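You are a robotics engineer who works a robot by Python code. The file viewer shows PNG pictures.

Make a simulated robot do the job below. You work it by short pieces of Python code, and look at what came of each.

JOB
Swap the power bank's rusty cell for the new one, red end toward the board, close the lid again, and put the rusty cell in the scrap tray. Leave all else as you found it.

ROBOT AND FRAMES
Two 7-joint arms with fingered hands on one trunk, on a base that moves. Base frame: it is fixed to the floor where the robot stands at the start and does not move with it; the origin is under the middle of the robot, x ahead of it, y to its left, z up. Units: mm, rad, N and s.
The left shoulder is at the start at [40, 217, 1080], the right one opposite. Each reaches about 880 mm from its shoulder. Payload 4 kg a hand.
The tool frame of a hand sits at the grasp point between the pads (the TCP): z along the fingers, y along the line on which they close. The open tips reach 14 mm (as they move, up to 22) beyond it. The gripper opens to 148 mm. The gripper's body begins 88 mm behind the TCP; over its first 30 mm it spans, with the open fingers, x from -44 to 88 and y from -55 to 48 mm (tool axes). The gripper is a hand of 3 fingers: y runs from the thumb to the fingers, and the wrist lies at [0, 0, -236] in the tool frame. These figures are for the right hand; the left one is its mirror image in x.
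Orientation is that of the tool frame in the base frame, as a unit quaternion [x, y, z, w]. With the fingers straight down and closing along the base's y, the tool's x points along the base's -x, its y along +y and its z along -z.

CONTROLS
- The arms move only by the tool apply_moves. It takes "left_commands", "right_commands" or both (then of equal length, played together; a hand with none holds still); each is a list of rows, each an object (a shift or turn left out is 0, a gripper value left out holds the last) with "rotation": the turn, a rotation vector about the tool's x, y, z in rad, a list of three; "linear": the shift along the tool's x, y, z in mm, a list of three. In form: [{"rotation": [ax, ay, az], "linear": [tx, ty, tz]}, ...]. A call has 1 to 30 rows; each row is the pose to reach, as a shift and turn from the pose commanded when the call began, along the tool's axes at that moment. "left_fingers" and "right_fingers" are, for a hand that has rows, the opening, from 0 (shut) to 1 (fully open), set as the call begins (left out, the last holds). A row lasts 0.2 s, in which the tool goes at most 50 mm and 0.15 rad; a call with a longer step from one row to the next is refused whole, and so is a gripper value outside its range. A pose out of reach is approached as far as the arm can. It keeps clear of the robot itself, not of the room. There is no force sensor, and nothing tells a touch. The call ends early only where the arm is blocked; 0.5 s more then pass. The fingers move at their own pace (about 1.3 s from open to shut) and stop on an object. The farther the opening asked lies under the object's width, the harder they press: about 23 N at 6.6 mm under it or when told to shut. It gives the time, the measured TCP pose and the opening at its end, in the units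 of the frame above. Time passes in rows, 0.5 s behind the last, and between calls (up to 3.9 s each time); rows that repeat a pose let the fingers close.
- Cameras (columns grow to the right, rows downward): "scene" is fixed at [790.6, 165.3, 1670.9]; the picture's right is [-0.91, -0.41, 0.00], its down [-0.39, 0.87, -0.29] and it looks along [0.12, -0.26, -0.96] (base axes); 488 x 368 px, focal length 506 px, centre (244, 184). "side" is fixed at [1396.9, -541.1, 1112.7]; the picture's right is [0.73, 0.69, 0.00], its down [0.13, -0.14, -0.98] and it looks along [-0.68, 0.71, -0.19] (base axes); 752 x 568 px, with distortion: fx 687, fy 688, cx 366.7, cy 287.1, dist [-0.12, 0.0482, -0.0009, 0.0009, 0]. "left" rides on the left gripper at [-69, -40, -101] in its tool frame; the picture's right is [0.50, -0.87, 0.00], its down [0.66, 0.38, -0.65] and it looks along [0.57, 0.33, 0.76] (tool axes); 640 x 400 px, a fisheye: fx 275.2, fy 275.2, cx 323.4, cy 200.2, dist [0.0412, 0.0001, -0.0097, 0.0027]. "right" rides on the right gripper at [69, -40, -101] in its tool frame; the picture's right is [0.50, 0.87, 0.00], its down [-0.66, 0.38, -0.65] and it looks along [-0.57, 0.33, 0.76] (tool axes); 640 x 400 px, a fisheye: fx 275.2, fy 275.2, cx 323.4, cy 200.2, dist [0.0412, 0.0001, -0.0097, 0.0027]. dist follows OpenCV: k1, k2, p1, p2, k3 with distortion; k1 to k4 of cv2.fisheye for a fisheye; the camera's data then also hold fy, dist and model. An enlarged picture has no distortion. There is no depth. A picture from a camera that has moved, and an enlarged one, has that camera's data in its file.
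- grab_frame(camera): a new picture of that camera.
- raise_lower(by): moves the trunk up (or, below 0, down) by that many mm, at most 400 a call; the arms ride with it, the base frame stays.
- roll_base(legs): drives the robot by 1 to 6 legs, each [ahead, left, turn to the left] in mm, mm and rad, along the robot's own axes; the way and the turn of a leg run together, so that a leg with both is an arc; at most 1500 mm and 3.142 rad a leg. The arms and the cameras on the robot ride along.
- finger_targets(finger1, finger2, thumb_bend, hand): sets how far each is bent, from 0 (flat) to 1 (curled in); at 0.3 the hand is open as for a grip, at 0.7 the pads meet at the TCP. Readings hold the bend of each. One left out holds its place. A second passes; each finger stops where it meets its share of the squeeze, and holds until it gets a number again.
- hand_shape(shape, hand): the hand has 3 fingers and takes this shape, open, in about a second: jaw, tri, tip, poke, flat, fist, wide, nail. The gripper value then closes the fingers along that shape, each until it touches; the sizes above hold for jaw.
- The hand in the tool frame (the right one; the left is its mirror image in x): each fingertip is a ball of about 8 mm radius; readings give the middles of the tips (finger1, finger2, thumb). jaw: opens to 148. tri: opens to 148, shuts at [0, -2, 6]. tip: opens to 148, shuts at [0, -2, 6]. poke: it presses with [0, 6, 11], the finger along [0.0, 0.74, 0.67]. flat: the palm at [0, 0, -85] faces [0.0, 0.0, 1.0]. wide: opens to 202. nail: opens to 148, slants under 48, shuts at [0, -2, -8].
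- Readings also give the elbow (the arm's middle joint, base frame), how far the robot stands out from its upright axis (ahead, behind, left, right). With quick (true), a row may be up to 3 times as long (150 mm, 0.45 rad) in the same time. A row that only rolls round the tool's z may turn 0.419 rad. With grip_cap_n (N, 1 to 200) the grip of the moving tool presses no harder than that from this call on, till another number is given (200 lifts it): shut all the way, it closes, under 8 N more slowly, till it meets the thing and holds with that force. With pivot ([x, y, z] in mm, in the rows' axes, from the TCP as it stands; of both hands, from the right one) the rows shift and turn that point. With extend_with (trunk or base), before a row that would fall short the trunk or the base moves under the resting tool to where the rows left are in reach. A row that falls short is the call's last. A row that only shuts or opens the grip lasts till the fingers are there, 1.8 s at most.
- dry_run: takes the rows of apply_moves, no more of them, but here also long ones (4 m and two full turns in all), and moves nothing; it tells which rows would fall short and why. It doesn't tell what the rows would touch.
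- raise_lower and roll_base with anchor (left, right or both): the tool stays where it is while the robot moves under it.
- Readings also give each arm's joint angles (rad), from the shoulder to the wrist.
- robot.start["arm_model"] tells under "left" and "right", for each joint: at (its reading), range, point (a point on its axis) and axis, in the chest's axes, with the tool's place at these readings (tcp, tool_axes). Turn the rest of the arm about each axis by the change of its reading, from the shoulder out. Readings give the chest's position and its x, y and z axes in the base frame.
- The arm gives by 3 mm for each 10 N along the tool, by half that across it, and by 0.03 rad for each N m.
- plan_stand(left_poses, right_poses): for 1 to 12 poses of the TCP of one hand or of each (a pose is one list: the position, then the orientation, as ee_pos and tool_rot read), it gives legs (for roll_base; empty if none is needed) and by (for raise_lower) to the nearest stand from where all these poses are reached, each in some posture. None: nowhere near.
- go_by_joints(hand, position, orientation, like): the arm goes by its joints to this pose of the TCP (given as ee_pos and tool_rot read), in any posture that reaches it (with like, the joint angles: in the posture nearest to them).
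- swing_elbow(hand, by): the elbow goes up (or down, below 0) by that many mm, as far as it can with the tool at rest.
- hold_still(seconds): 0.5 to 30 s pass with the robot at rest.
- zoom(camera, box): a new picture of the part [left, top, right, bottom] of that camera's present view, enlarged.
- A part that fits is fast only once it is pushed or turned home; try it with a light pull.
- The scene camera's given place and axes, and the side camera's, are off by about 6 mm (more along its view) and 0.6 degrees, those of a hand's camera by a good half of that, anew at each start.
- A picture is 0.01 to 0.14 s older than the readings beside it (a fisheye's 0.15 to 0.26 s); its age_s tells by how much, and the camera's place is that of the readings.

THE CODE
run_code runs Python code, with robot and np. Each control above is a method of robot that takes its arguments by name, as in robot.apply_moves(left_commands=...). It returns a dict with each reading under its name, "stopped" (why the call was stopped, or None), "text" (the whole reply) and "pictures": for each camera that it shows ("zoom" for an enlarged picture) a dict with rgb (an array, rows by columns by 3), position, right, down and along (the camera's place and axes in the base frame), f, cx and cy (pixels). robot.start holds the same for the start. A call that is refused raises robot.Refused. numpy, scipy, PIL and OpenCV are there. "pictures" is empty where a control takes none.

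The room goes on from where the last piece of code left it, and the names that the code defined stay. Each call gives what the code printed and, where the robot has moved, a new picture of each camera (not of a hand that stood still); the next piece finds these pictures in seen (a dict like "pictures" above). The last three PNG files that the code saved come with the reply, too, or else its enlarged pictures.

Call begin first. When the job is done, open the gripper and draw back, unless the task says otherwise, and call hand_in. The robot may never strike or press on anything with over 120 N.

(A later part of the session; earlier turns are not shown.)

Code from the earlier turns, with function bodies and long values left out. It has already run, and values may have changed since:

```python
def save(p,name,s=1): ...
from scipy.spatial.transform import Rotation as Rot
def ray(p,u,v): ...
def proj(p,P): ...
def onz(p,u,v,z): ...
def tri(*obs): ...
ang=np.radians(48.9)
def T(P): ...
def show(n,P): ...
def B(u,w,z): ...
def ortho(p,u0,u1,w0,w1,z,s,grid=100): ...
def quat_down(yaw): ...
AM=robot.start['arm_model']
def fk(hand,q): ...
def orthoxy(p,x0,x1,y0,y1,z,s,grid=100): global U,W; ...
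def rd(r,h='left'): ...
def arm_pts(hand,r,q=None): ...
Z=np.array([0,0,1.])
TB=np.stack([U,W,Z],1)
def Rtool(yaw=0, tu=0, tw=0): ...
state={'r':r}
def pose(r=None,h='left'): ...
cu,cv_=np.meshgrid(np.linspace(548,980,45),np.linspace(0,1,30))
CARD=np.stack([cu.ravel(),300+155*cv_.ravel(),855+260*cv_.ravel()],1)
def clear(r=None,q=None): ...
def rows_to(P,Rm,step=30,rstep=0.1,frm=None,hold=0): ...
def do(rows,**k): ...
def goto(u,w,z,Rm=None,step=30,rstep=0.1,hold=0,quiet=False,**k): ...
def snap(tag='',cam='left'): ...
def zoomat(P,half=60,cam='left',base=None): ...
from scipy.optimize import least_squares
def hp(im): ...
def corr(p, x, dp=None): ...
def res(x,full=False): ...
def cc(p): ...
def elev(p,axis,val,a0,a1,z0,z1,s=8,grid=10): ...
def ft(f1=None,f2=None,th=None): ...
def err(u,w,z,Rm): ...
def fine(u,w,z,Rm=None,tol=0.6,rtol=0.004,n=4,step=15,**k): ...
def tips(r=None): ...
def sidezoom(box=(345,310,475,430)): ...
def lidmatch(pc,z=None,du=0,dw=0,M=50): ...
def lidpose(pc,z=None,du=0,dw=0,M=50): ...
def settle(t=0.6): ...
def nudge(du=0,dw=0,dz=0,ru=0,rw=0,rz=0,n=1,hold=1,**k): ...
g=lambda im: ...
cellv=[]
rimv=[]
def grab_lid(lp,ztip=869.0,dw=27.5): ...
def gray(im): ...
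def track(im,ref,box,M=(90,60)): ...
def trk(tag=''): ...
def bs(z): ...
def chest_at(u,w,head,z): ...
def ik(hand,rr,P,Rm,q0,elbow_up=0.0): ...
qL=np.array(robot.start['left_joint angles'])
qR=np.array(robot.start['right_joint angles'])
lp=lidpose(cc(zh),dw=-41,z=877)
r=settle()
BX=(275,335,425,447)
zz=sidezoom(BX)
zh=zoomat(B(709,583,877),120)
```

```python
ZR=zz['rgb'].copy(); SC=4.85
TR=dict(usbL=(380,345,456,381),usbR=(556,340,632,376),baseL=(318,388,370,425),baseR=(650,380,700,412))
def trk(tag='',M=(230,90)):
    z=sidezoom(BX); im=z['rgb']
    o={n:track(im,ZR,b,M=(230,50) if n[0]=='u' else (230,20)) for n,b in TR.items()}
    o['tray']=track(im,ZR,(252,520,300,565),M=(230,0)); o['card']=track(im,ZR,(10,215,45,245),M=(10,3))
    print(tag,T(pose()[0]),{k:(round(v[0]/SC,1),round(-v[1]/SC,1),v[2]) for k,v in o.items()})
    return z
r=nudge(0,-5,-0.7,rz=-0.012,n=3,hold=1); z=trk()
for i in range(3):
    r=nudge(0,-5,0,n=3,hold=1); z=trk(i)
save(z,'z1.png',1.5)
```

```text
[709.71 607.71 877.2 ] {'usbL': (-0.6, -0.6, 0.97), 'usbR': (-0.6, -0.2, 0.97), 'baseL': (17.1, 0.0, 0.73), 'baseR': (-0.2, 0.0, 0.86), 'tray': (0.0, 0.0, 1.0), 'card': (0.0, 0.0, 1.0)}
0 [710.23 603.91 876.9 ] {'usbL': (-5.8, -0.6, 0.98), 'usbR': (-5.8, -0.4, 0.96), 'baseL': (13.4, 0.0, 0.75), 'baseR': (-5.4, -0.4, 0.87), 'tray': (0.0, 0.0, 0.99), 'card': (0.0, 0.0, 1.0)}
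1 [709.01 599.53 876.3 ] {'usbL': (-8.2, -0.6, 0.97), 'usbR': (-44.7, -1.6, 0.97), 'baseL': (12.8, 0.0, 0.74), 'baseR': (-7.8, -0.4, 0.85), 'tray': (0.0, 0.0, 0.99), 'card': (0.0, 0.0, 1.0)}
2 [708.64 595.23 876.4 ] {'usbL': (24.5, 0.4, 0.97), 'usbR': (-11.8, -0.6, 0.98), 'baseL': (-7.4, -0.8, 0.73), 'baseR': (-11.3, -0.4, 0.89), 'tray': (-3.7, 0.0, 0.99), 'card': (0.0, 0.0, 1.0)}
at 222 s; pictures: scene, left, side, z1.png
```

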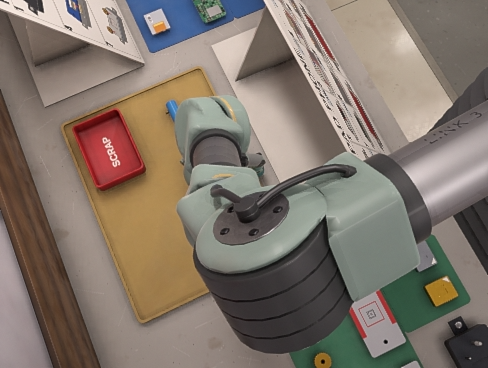

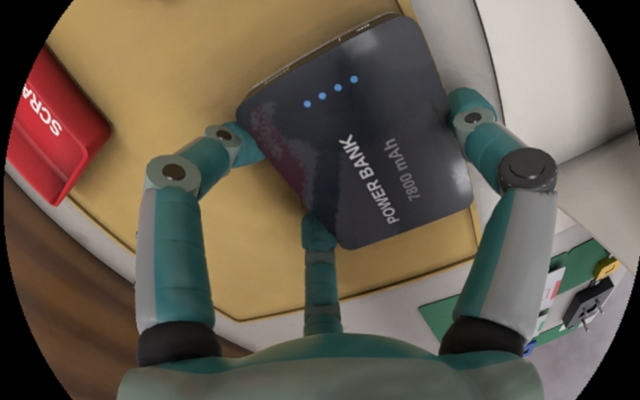

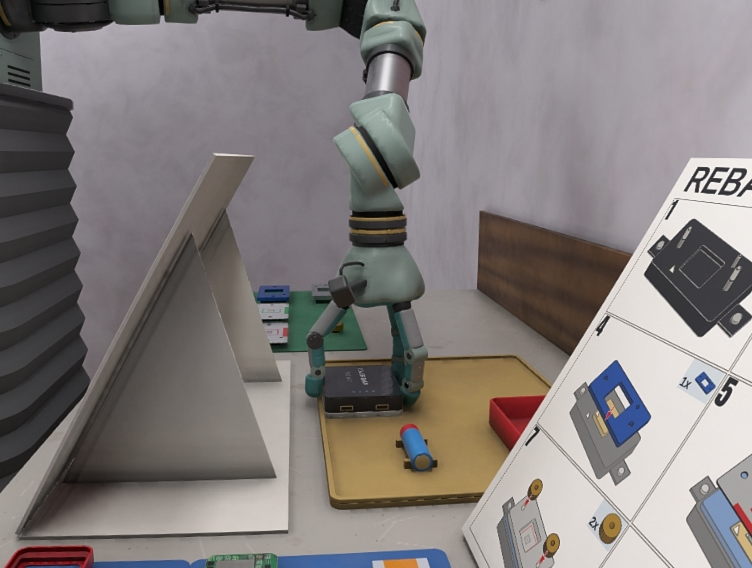

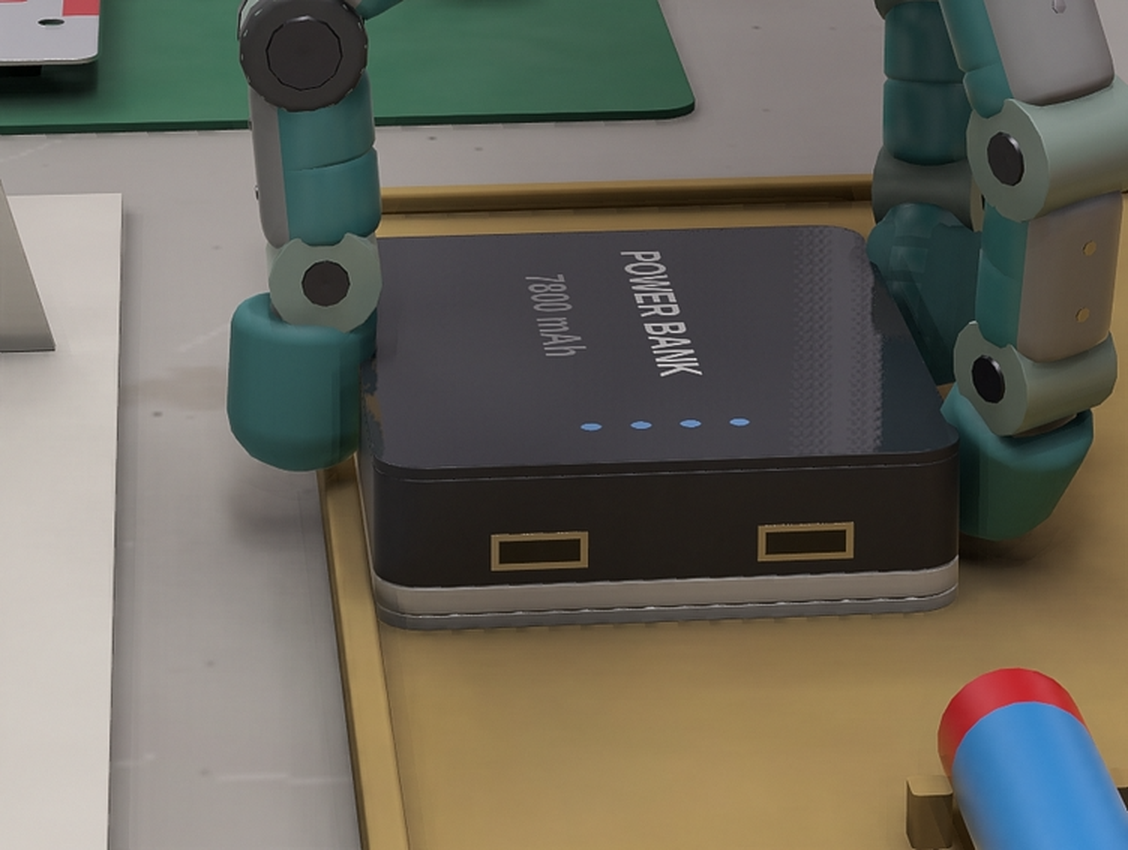

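```python
TR=dict(usbs=(380,338,632,381),baseR=(650,380,700,412))
def trk(tag=''):
    z=sidezoom(BX); im=z['rgb']
    o={n:track(im,ZR,b,M=(260,60) if n[0]=='u' else (260,12)) for n,b in TR.items()}
    o['tray']=track(im,ZR,(262,520,300,565),M=(230,0)); o['card']=track(im,ZR,(10,215,45,245),M=(10,3))
    print(tag,T(pose()[0]),{k:(round(v[0]/SC,1),round(-v[1]/SC,1),v[2]) for k,v in o.items()})
    return z
for d in (8,8,6,3,3):
    r=nudge(0,-d,0,n=4,hold=1); z=trk(d)
save(z,'z1.png',1.5); print(clear())
```

```text
8 [709.45 586.25 875.5 ] {'usbs': (-20.0, -1.2, 0.78), 'baseR': (-19.4, -0.8, 0.87), 'tray': (-12.2, 0.0, 0.98), 'card': (0.0, 0.0, 1.0)}
8 [708.73 577.79 876.1 ] {'usbs': (-27.4, -1.2, 0.74), 'baseR': (-27.0, -1.0, 0.89), 'tray': (-20.2, 0.0, 0.97), 'card': (0.0, 0.0, 1.0)}
6 [708.66 573.61 876.  ] {'usbs': (-33.0, -1.4, 0.72), 'baseR': (-32.4, -1.0, 0.89), 'tray': (-26.0, 0.0, 0.95), 'card': (0.0, 0.0, 1.0)}
3 [709.13 569.12 876.4 ] {'usbs': (-36.9, -1.4, 0.71), 'baseR': (-36.1, -1.0, 0.89), 'tray': (-30.1, 0.0, 0.94), 'card': (-2.1, 0.0, 0.46)}
3 [708.75 566.66 874.6 ] {'usbs': (-39.4, -1.4, 0.69), 'baseR': (-39.0, -1.2, 0.86), 'tray': (-33.0, 0.0, 0.91), 'card': (-0.4, 0.0, 0.14)}
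[200, 106, 106]
at 228 s; pictures: scene, left, side, z1.png
```

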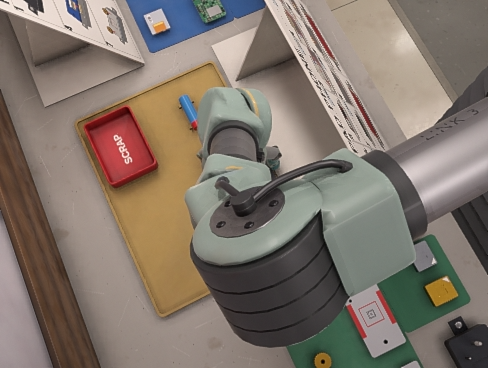

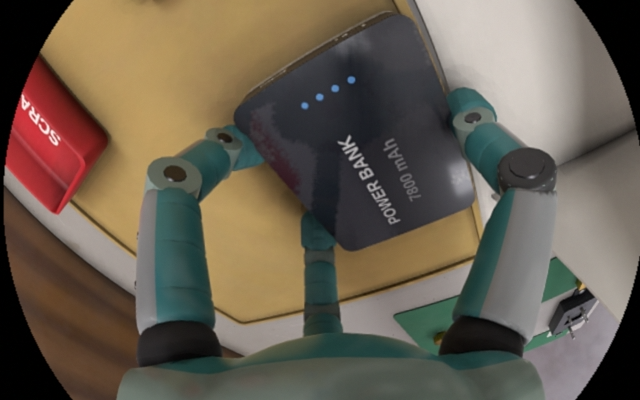

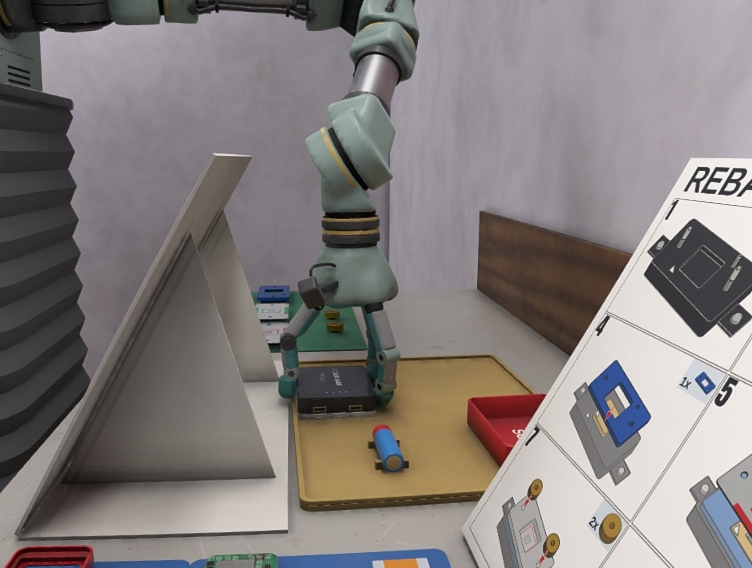

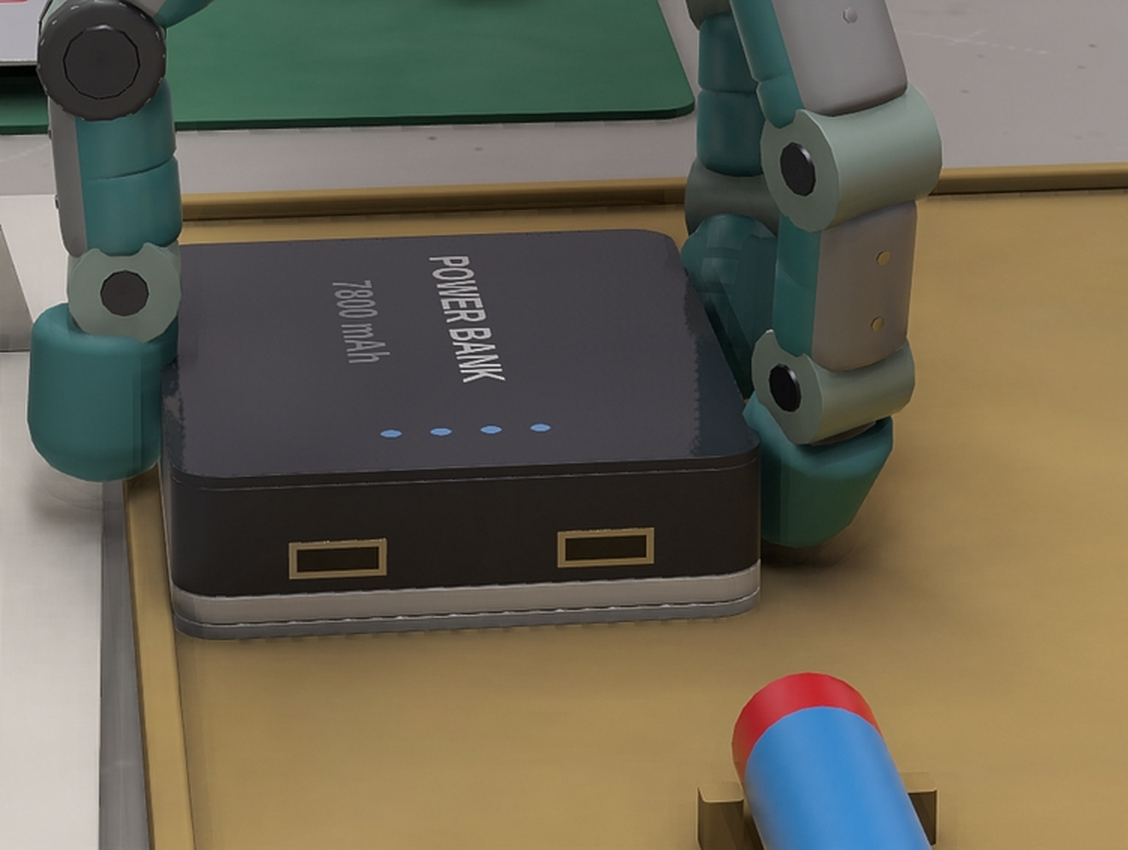

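```python
zs=[]
for i in range(5):
    r=nudge(0,0,0,ru=-0.02,n=2,hold=1); z=trk(i); zs.append(z)
save(np.vstack([q['rgb'][290:450,:600] for q in zs]),'z1.png',1.4)
```

```text
0 [708.93 566.15 874.6 ] {'usbs': (-40.2, -1.6, 0.7), 'baseR': (-39.4, -1.2, 0.9), 'tray': (-33.8, 0.0, 0.89), 'card': (1.6, -0.6, 0.35)}
1 [708.95 566.44 874.5 ] {'usbs': (-40.2, -1.6, 0.72), 'baseR': (-39.4, -1.2, 0.9), 'tray': (-33.8, 0.0, 0.91), 'card': (2.1, -0.6, 0.44)}
2 [709.08 565.22 875.8 ] {'usbs': (-41.0, -1.4, 0.73), 'baseR': (-40.6, -1.2, 0.88), 'tray': (-35.1, 0.0, 0.89), 'card': (1.2, 0.2, 0.47)}
3 [709.   565.16 875.9 ] {'usbs': (-41.4, -1.4, 0.84), 'baseR': (-40.8, -1.2, 0.89), 'tray': (-35.5, 0.0, 0.9), 'card': (0.8, -0.6, 0.41)}
4 [709.16 565.43 875.9 ] {'usbs': (-41.6, -1.4, 0.86), 'baseR': (-40.8, -1.2, 0.9), 'tray': (-35.5, 0.0, 0.9), 'card': (1.0, 0.6, 0.37)}
at 232 s; pictures: scene, left, side, z1.png
```

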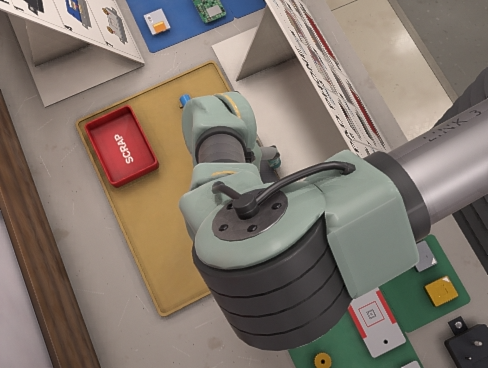

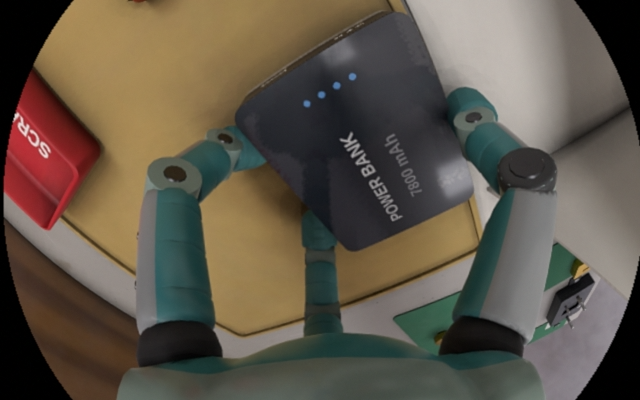

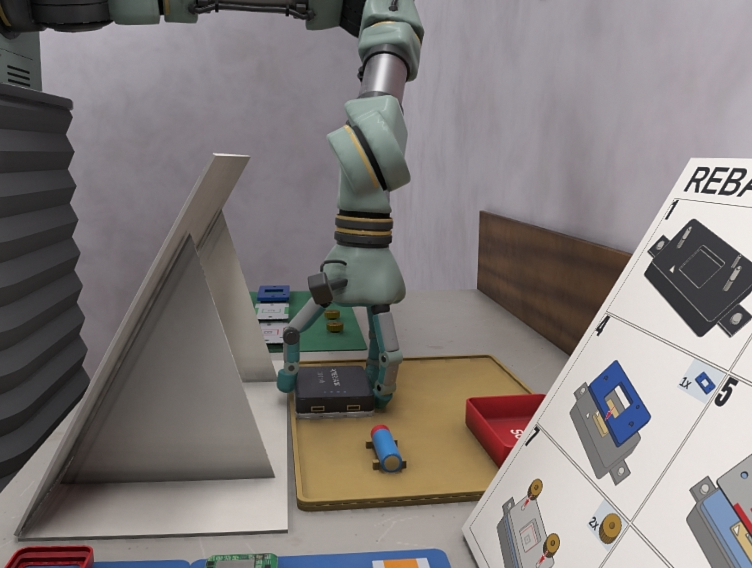

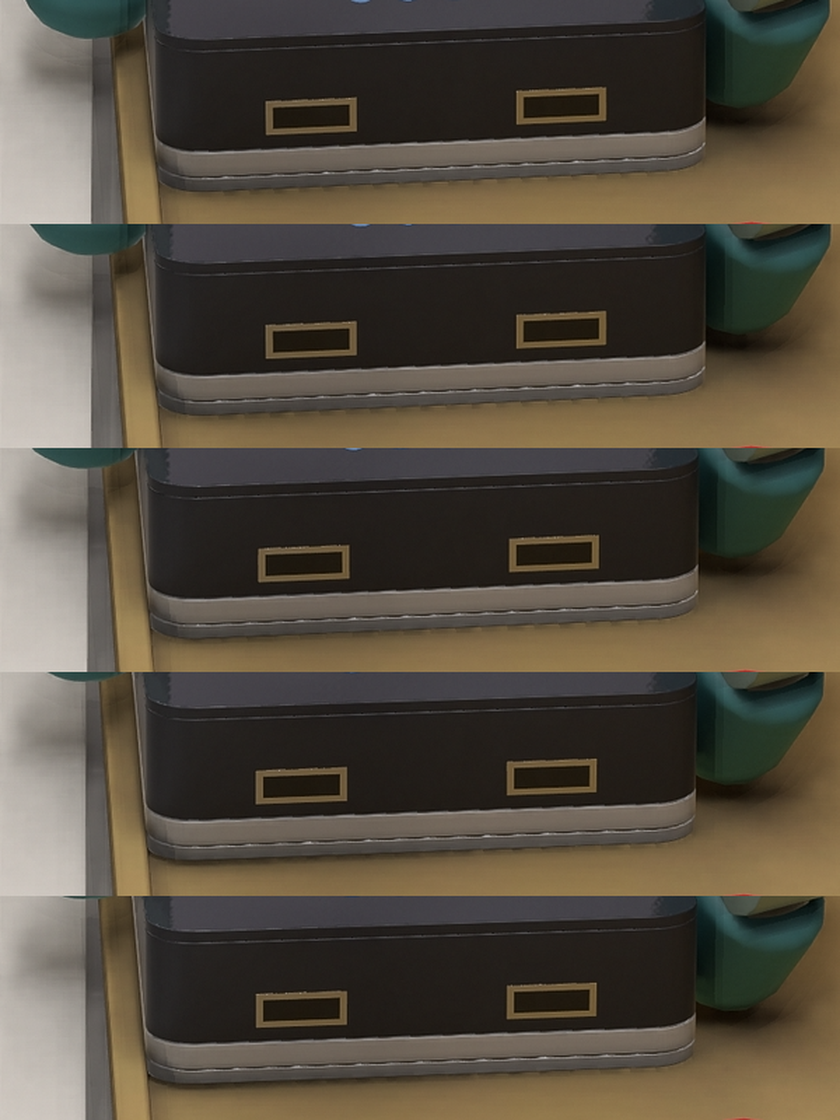

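```python
print(state['r']['left_bend'],state['r']['left_fingertips'],tips())
r=nudge(0,0,0,ru=0.1,n=4,hold=1); z=trk('back'); print(r['left_bend'],r['left_fingertips'],tips())
ft(None,None,0.6); r=settle(1); print(r['left_bend'],r['left_fingertips'],tips())
z=trk('sq'); save(z,'z1.png',1.5)
```

```text
[0.55, 0.54, 0.43] [[-28.1, 22.3, 8.2], [28.7, 20.7, 7.6], [-0.7, -69.0, 6.5]] [[737.24 587.19 866.28]
 [680.44 585.54 866.92]
 [709.98 496.15 873.95]]
back [707.87 565.09 876.2 ] {'usbs': (-41.6, -0.6, 0.5), 'baseR': (-40.2, -0.8, 0.62), 'tray': (-35.5, 0.0, 0.9), 'card': (0.2, -0.6, 0.5)}
[0.55, 0.54, 0.42] [[-28.1, 22.3, 8.2], [28.7, 20.7, 7.6], [-0.7, -69.0, 6.5]] [[735.9  587.61 868.38]
 [679.11 585.76 868.74]
 [708.89 496.18 868.86]]
[0.54, 0.54, 0.43] [[-27.0, 25.9, 7.4], [28.8, 22.4, 8.0], [-0.4, -66.3, 6.9]] 80.0 None
[0.54, 0.54, 0.43] [[-27.0, 25.9, 7.4], [28.8, 22.4, 8.0], [-0.4, -66.3, 6.9]] [[736.12 588.92 870.06]
 [680.33 585.3  869.06]
 [709.74 496.66 869.37]]
sq [709.13 562.88 877.  ] {'usbs': (-41.6, -1.6, 0.67), 'baseR': (-40.8, -1.2, 0.9), 'tray': (-35.5, 0.0, 0.89), 'card': (0.8, -0.6, 0.41)}
at 236 s; pictures: scene, left, side, z1.png
```

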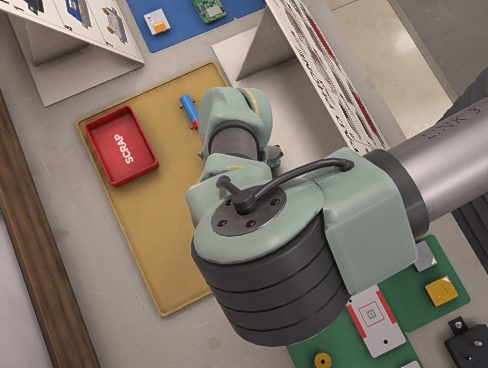

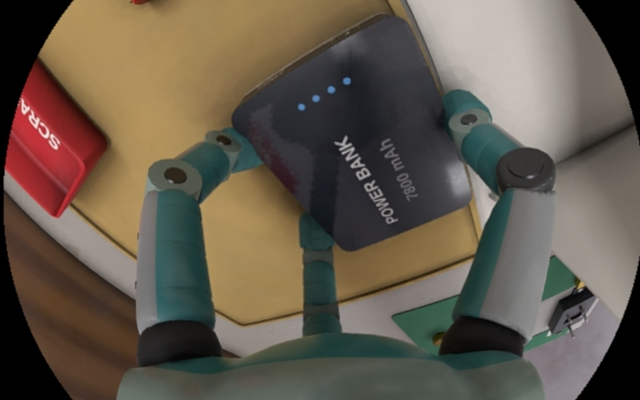

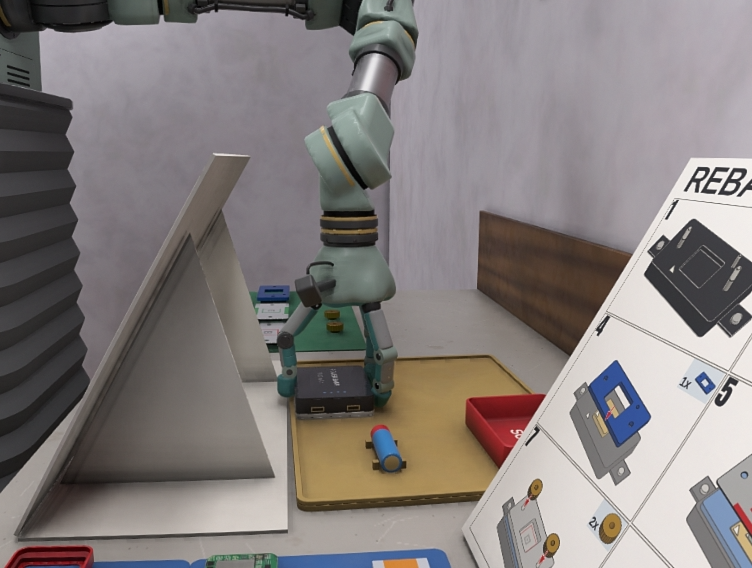

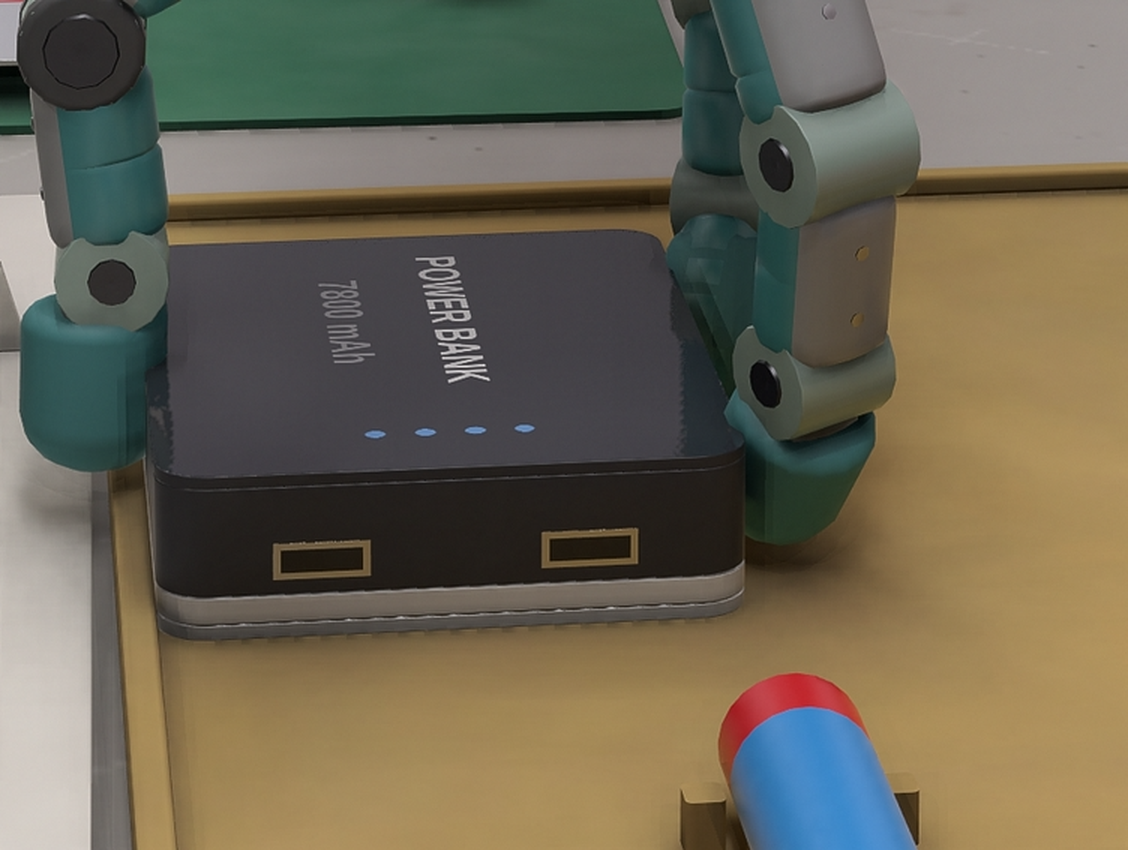

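```python
r=nudge(0,-3,0,n=2,hold=1); z=trk('push')
zs=[]
for i in range(5):
    r=nudge(0,0,1.0,ru=-0.015,n=2,hold=1); z=trk(i); zs.append(z)
    print(r['left_fingertips'])
save(np.vstack([q['rgb'][270:450,:600] for q in zs]),'z1.png',1.3)
```

```text
push [708.1  561.32 876.3 ] {'usbs': (-41.6, -1.4, 0.64), 'baseR': (-41.0, -1.2, 0.88), 'tray': (-35.5, 0.0, 0.88), 'card': (0.6, -0.6, 0.35)}
0 [708.02 561.11 876.4 ] {'usbs': (-41.6, -1.6, 0.67), 'baseR': (-41.0, -1.2, 0.9), 'tray': (-35.7, 0.0, 0.87), 'card': (0.6, -0.6, 0.39)}
[[-26.5, 26.3, 8.0], [29.1, 25.0, 8.9], [0.2, -64.8, 7.2]]
1 [707.76 560.49 877.7 ] {'usbs': (-42.3, -1.6, 0.68), 'baseR': (-41.6, -1.2, 0.9), 'tray': (-36.1, 0.0, 0.86), 'card': (0.4, -0.6, 0.5)}
[[-27.4, 26.0, 8.2], [29.1, 25.0, 8.9], [0.2, -64.8, 7.2]]
2 [707.75 560.21 878.  ] {'usbs': (-42.9, -1.4, 0.77), 'baseR': (-42.3, -1.2, 0.88), 'tray': (-36.9, 0.0, 0.89), 'card': (-0.2, 0.0, 0.53)}
[[-27.4, 26.0, 8.2], [29.1, 25.0, 8.9], [0.2, -64.8, 7.2]]
3 [707.79 561.84 878.1 ] {'usbs': (-43.1, -0.8, 0.85), 'baseR': (-42.3, -0.8, 0.82), 'tray': (-37.3, 0.0, 0.85), 'card': (-0.2, 0.0, 0.51)}
[[-27.4, 26.0, 8.2], [29.1, 25.0, 8.9], [0.2, -64.8, 7.2]]
4 [708.18 561.39 878.3 ] {'usbs': (-7.0, 0.8, 0.51), 'baseR': (-42.9, -0.6, 0.79), 'tray': (-38.1, 0.0, 0.85), 'card': (-0.4, 0.6, 0.49)}
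[[-27.4, 26.0, 8.2], [29.3, 23.9, 8.6], [0.2, -64.8, 7.2]]
at 240 s; pictures: scene, left, side, z1.png
```

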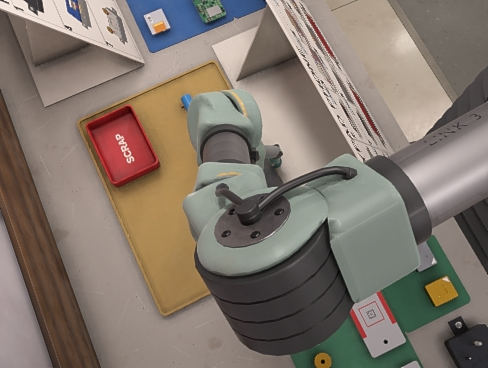

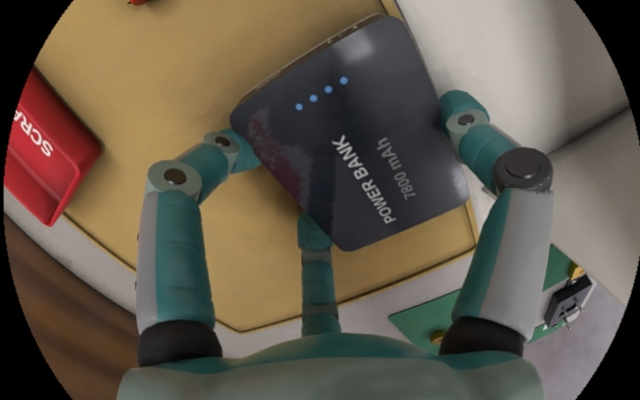

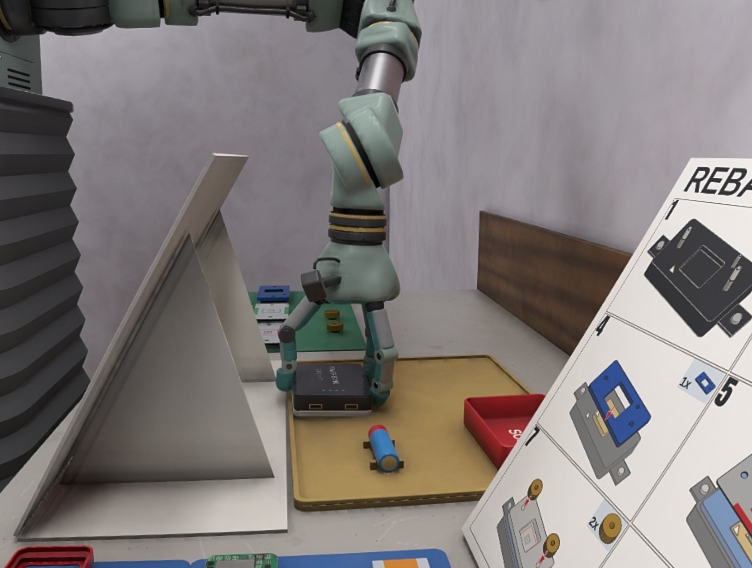

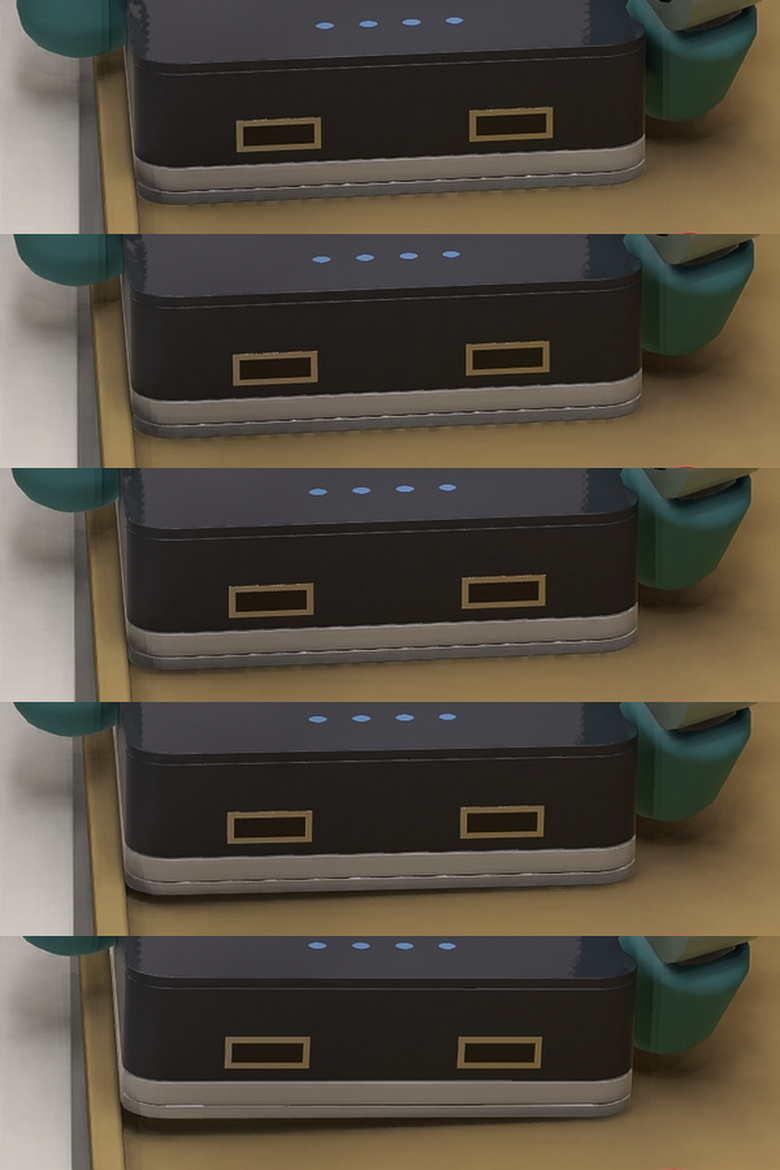

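```python
r=nudge(0,14,0,n=4,hold=1)
r=nudge(0,0,-2,ru=0.065,n=3,hold=1)
r=nudge(0,30,2,n=6,hold=1); r=settle(); rd(r); z=trk('back'); save(z,'z1.png')
CARD=np.stack([cu.ravel(),294+160*cv_.ravel(),852+263*cv_.ravel()],1)
def Rax(y,z):
    y=np.array(y,float); z=np.array(z,float); z/=np.linalg.norm(z); y-=z*(y@z); y/=np.linalg.norm(y)
    return TB@np.stack([np.cross(y,z),y,z],1)
def posesAB(uc,wc,psi,e,h=6):
    a=np.array([np.cos(psi),np.sin(psi),0]); c=np.array([uc,wc,853+h])
    RA=Rax(-a,-Z); PA=TB@(c+5*a+Z*(17+6))
    zb=np.cos(e)*a-np.sin(e)*Z; RB=Rax(-Z,zb)
    PB=TB@(c-42*a+Z*3.7)-RB@np.array([0,27,6])
    return PA,RA,PB,RB
rng_=np.random.default_rng(0)
def ikall(hand,rr,P,Rm,n=10,up=3):
    rg=np.array(AM[hand]['range']); out=[]
    for i in range(n):
        q0=rg[:,0]+(rg[:,1]-rg[:,0])*rng_.uniform(0.2,0.8,7)
        q,e_,el,cl=ik(hand,rr,P,Rm,q0,up)
        if e_<1: out.append((np.minimum(q-rg[:,0],rg[:,1]-q).min(),q,el,cl))
    out.sort(key=lambda t:-min(t[0],0.3)-min(t[3])/500); return out
for ur,zc in ((480,1230),(520,1230),(480,1300)):
    rr=chest_at(ur,-10,ang,zc); PA,RA,PB,RB=posesAB(645,595,np.radians(22),np.radians(28))
    for hand,P,Rm in (('right',PA,RA),('left',PB,RB)):
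        o=ikall(hand,rr,P,Rm,6)
        print(ur,zc,hand,len(o))
        for t in o[:3]: print('    ',round(t[0],2),t[1],t[2],t[3])
```

```text
t 244.5 stopped None | robot [398.1, -315.2, -0.725] uw [507.2   24.18] trunk [-486.0, 20.0]
left tcp uwz [709.17 602.99 880.  ] y [0.002, 1.0, 0.007] z [0.002, 0.007, -1.0] grip 80.1 elbow [ 510.84  601.56 1318.3 ] q [1.215, 1.752, -2.018, 1.861, -2.03, 0.92, -1.623]
back [709.17 602.99 880.  ] {'usbs': (-1.0, 2.5, 0.73), 'baseR': (-1.0, 1.0, 0.58), 'tray': (-38.1, 0.0, 0.85), 'card': (-2.1, 0.2, 0.5)}
480 1230 right 4
     0.05 [ 1.77  0.22 -2.52  1.17 -1.18  1.04  1.51] [ 759.21  395.61 1277.78] [173, 91, 143]
     0.05 [ 1.77  0.22 -2.52  1.17 -1.18  1.04  1.51] [ 759.21  395.61 1277.78] [173, 91, 143]
     0.05 [ 0.94 -0.35  0.51  1.17  0.31 -2.48 -1.3 ] [ 584.81  334.91 1045.47] [66, 4, 143]
480 1230 left 6
     0.05 [ 1.34  0.24 -1.97  1.35 -2.81  0.01  1.1 ] [ 204.31  386.71 1133.5 ] [350, 164, 156]
     0.05 [ 1.34  0.24 -1.97  1.35 -2.81  0.01  1.1 ] [ 204.31  386.71 1133.5 ] [350, 164, 156]
     0.05 [ 1.34  0.24 -1.97  1.35 -2.81  0.01  1.1 ] [ 204.31  386.71 1133.5 ] [350, 164, 156]
520 1230 right 4
     0.05 [ 1.77  0.14 -2.52  1.13  2.56 -1.05 -1.03] [ 768.86  399.83 1276.03] [170, 92, 143]
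     0.05 [ 1.77  0.14 -2.52  1.13  2.56 -1.05 -1.03] [ 768.86  399.83 1276.03] [170, 92, 143]
     0.05 [ 0.92 -0.35  0.36  1.13  1.6   2.54  0.01] [ 620.86  330.01 1040.12] [67, 6, 143]
520 1230 left 4
     0.05 [ 1.39  0.31 -2.06  1.41  1.23  0.09 -2.95] [ 216.79  385.2  1150.62] [340, 164, 156]
     0.05 [ 1.39  0.31 -2.06  1.41  1.23  0.09 -2.95] [ 216.79  385.2  1150.62] [340, 164, 156]
     0.05 [ 1.39  0.31 -2.06  1.41  1.23  0.09 -2.95] [ 216.79  385.2  1150.62] [340, 164, 156]
480 1300 right 3
     0.05 [ 1.62  0.19 -2.52  1.04 -1.18  0.97  1.5 ] [ 747.83  400.68 1290.93] [184, 97, 143]
     0.05 [ 1.62  0.19 -2.52  1.04 -1.18  0.97  1.5 ] [ 747.83  400.68 1290.93] [184, 97, 143]
     0.05 [ 1.62  0.19 -2.52  1.04 -1.18  0.97  1.5 ] [ 747.83  400.68 1290.93] [184, 97, 143]
480 1300 left 4
     0.05 [ 1.13  0.2  -1.84  1.14  2.81 -0.11  1.62] [ 220.65  363.74 1136.7 ] [339, 164, 156]
     0.05 [ 1.13  0.2  -1.84  1.14  2.81 -0.11  1.62] [ 220.65  363.74 1136.7 ] [339, 164, 156]
     0.05 [ 1.29  0.12 -2.19  1.14  1.2   0.26 -2.95] [ 242.91  383.82 1179.68] [320, 164, 156]
at 245 s; pictures: scene, left, side, z1.png
```

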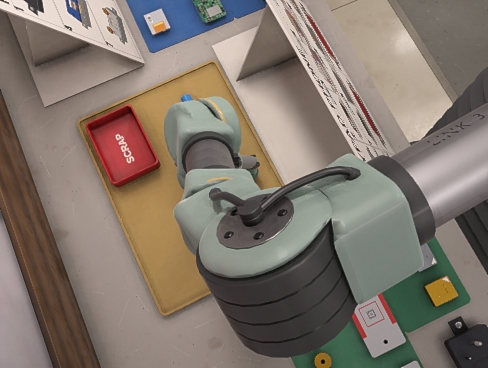

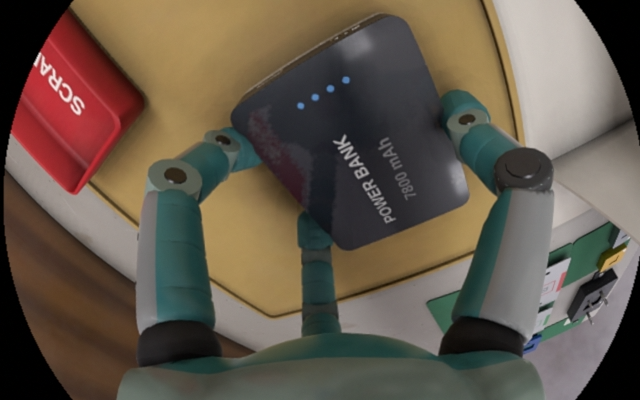

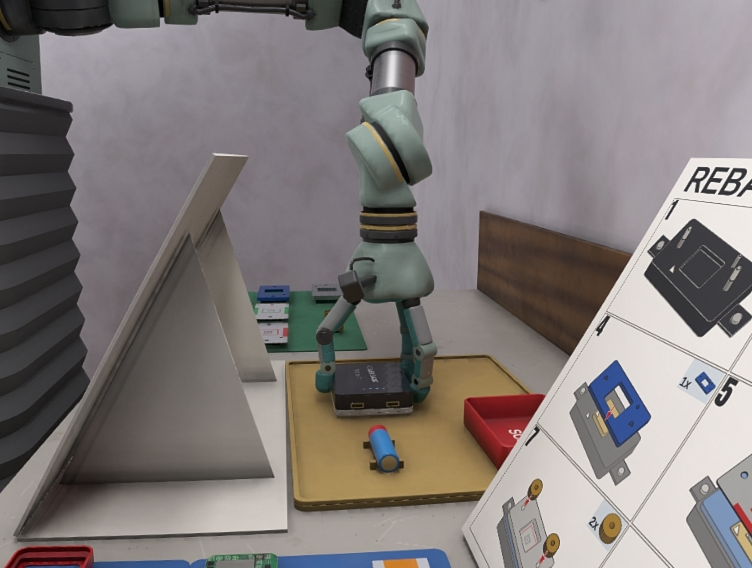

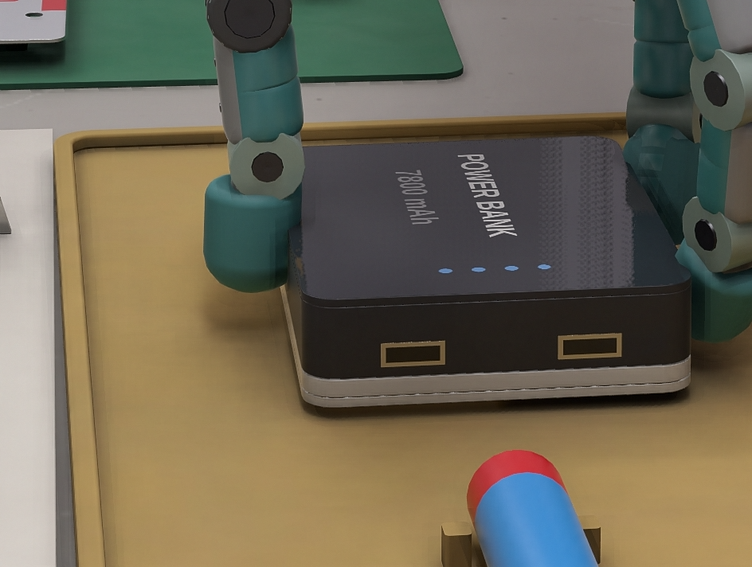

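```python
r=nudge(0,0,-3,n=3,hold=2); z=trk('down')
ft(0.53,0.53,0.35); ft(0.45,0.45,0.27); settle()
r=nudge(0,0,60,n=4,hold=0)
r=goto(640,630,990,Rtool(0.6),hold=1)
r=goto(540,650,1000,Rtool(1.2),hold=2); settle(); p1=snap('left area')
r=goto(500,650,1000,Rtool(1.9),hold=2); settle(); p2=snap('left area')
save(ortho(cc(p1),300,760,420,880,849,2,20),'z1.png'); save(ortho(cc(p2),300,760,420,880,849,2,20),'z2.png')
```

```text
down [708.63 603.31 878.7 ] {'usbs': (-1.0, -0.2, 0.72), 'baseR': (-0.8, 0.2, 0.82), 'tray': (-38.1, 0.0, 0.85), 'card': (-2.1, 0.2, 0.5)}
[0.54, 0.53, 0.35] [[-30.0, 22.6, 8.1], [30.9, 22.2, 8.3], [0.9, -80.1, 5.3]] 92.4 None
[0.45, 0.45, 0.3] [[-46.8, 28.4, 6.3], [46.8, 26.9, 6.9], [0.4, -88.4, 3.4]] 110.6 None
t 252.0 stopped None | robot [398.1, -315.2, -0.725] uw [507.2   24.18] trunk [-486.0, 20.0]
left tcp uwz [640.35 630.93 991.4 ] y [-0.566, 0.825, 0.002] z [-0.003, 0.0, -1.0] grip 109.7 elbow [ 397.83  572.91 1357.  ] q [1.281, 2.098, -1.777, 1.991, -1.986, 1.29, -1.431]
clear [237, 208, 176]
t 254.0 stopped None | robot [398.1, -315.2, -0.725] uw [507.2   24.18] trunk [-486.0, 20.0]
left tcp uwz [540.82 649.34 999.8 ] y [-0.933, 0.361, -0.003] z [0.002, -0.004, -1.0] grip 109.7 elbow [ 316.84  524.42 1362.2 ] q [1.346, 2.344, -1.843, 1.958, -1.944, 1.306, -1.136]
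clear [253, 229, 197]
t 256.8 stopped None | robot [398.1, -315.2, -0.725] uw [507.2   24.18] trunk [-486.0, 20.0]
left tcp uwz [497.72 651.29 999.1 ] y [-0.946, -0.324, -0.001] z [0.001, -0.002, -1.0] grip 109.7 elbow [ 285.87  501.51 1345.3 ] q [1.452, 2.452, -1.881, 1.939, -2.016, 1.386, -0.574]
clear [261, 235, 203]
at 257 s; pictures: scene, left, side, z1.png, z2.png
```

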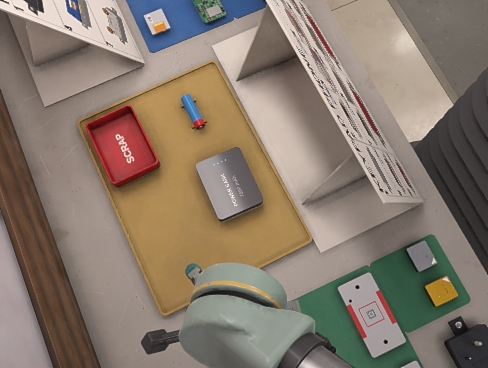

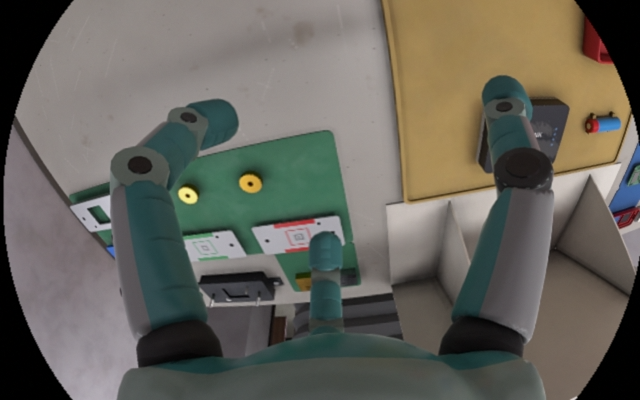

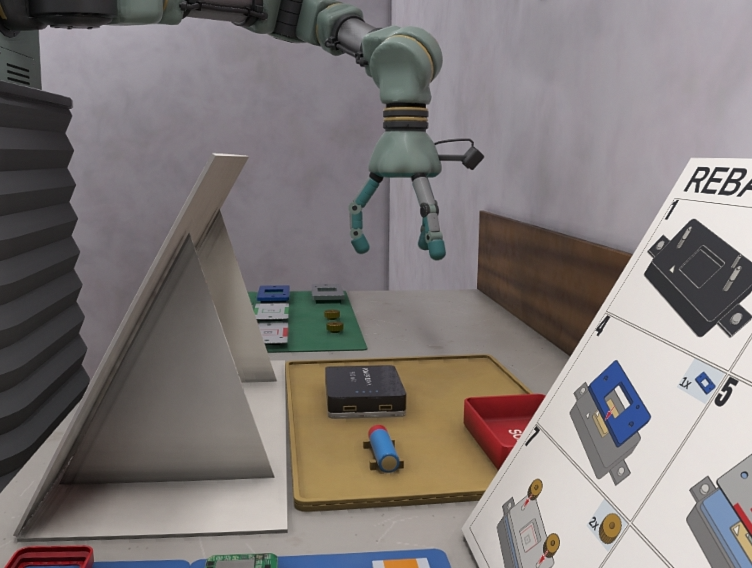

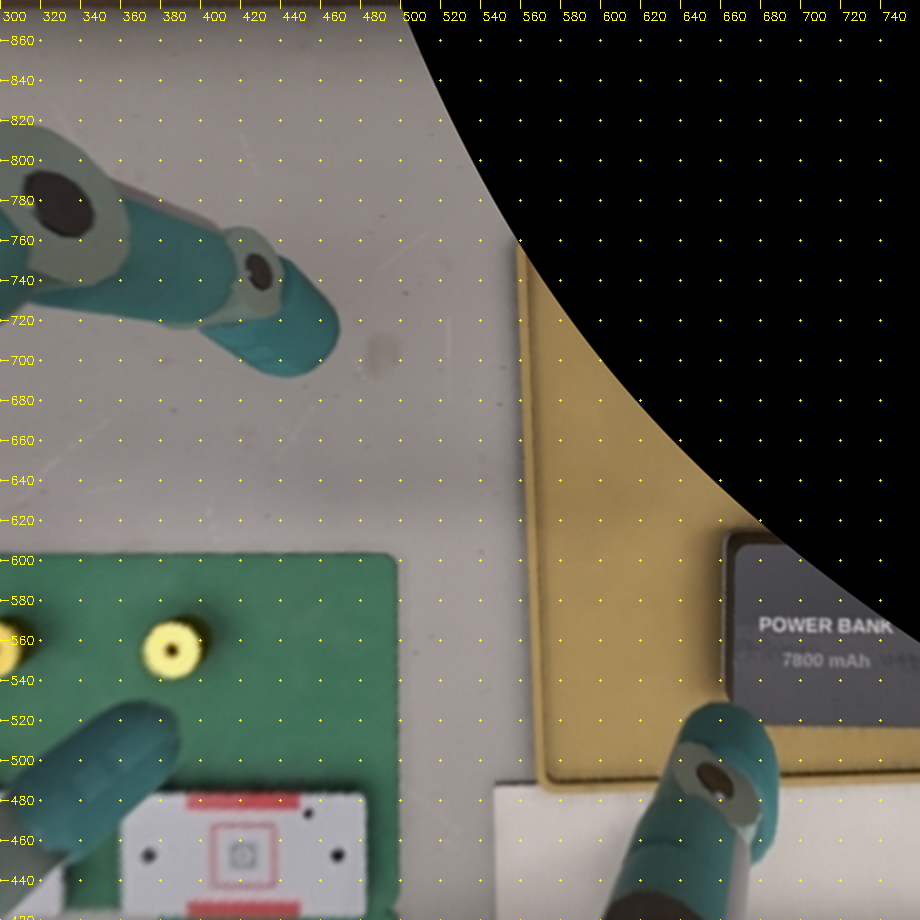

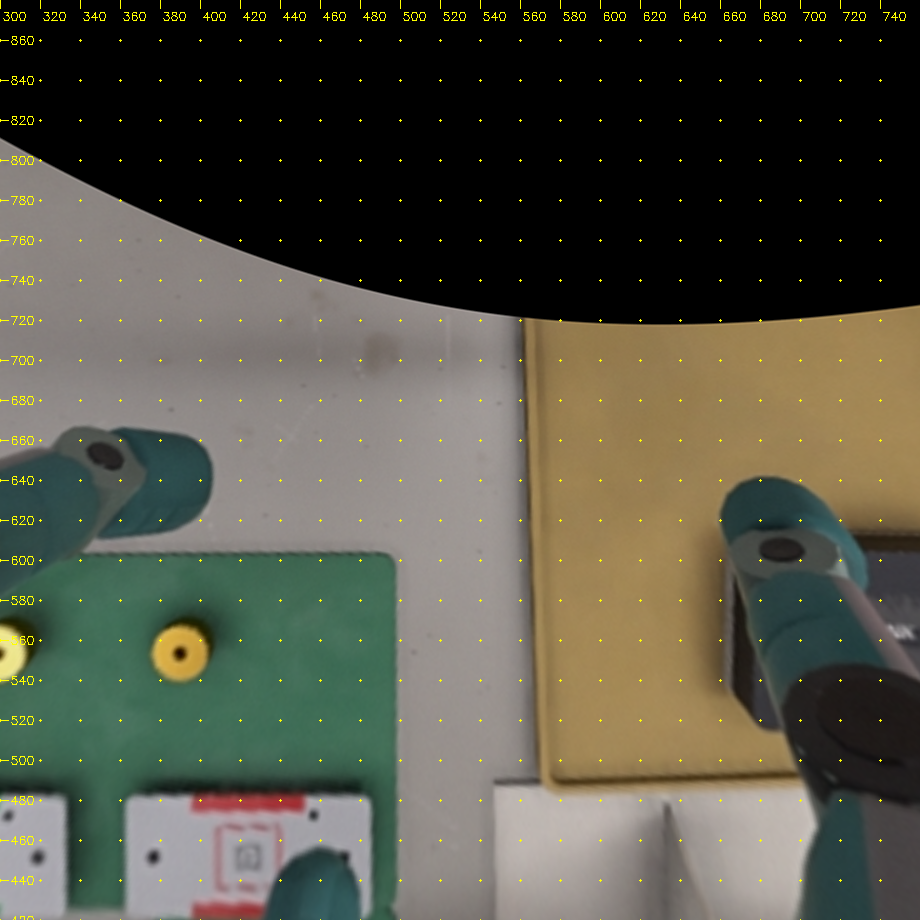

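```python
r=goto(620,600,990,Rtool(2.7),hold=0)
r=goto(708,575,945,Rtool(np.pi),hold=2); settle()
zh=zoomat(B(709,577,877),100); lp=lidpose(cc(zh),dw=-47,z=877); print(lp)
p=snap('tray'); save(ortho(cc(p),540,980,460,800,855,2.5,20),'z1.png')
```

```text
t 259.4 stopped None | robot [398.1, -315.2, -0.725] uw [507.2   24.18] trunk [-492.0, 13.0]
left tcp uwz [620.56 599.61 989.8 ] y [-0.429, -0.903, -0.006] z [-0.005, 0.009, -1.0] grip 109.6 elbow [ 352.4   550.13 1290.2 ] q [1.703, 2.231, -1.972, 2.117, -2.295, 1.632, 0.576]
clear [224, 181, 144]
t 261.2 stopped None | robot [398.1, -315.2, -0.725] uw [507.2   24.18] trunk [-500.0, 6.0]
left tcp uwz [709.79 574.6  947.2 ] y [0.004, -1.0, 0.003] z [0.003, -0.003, -1.0] grip 109.6 elbow [ 432.49  586.56 1252.3 ] q [2.005, 2.014, -2.313, 2.037, -2.372, 1.609, 1.227]
clear [177, 137, 121]
(array([707.7 , 577.79, 876.95, -15.13]), 5, 0.03)
at 262 s; pictures: scene, left, side, z1.png
```

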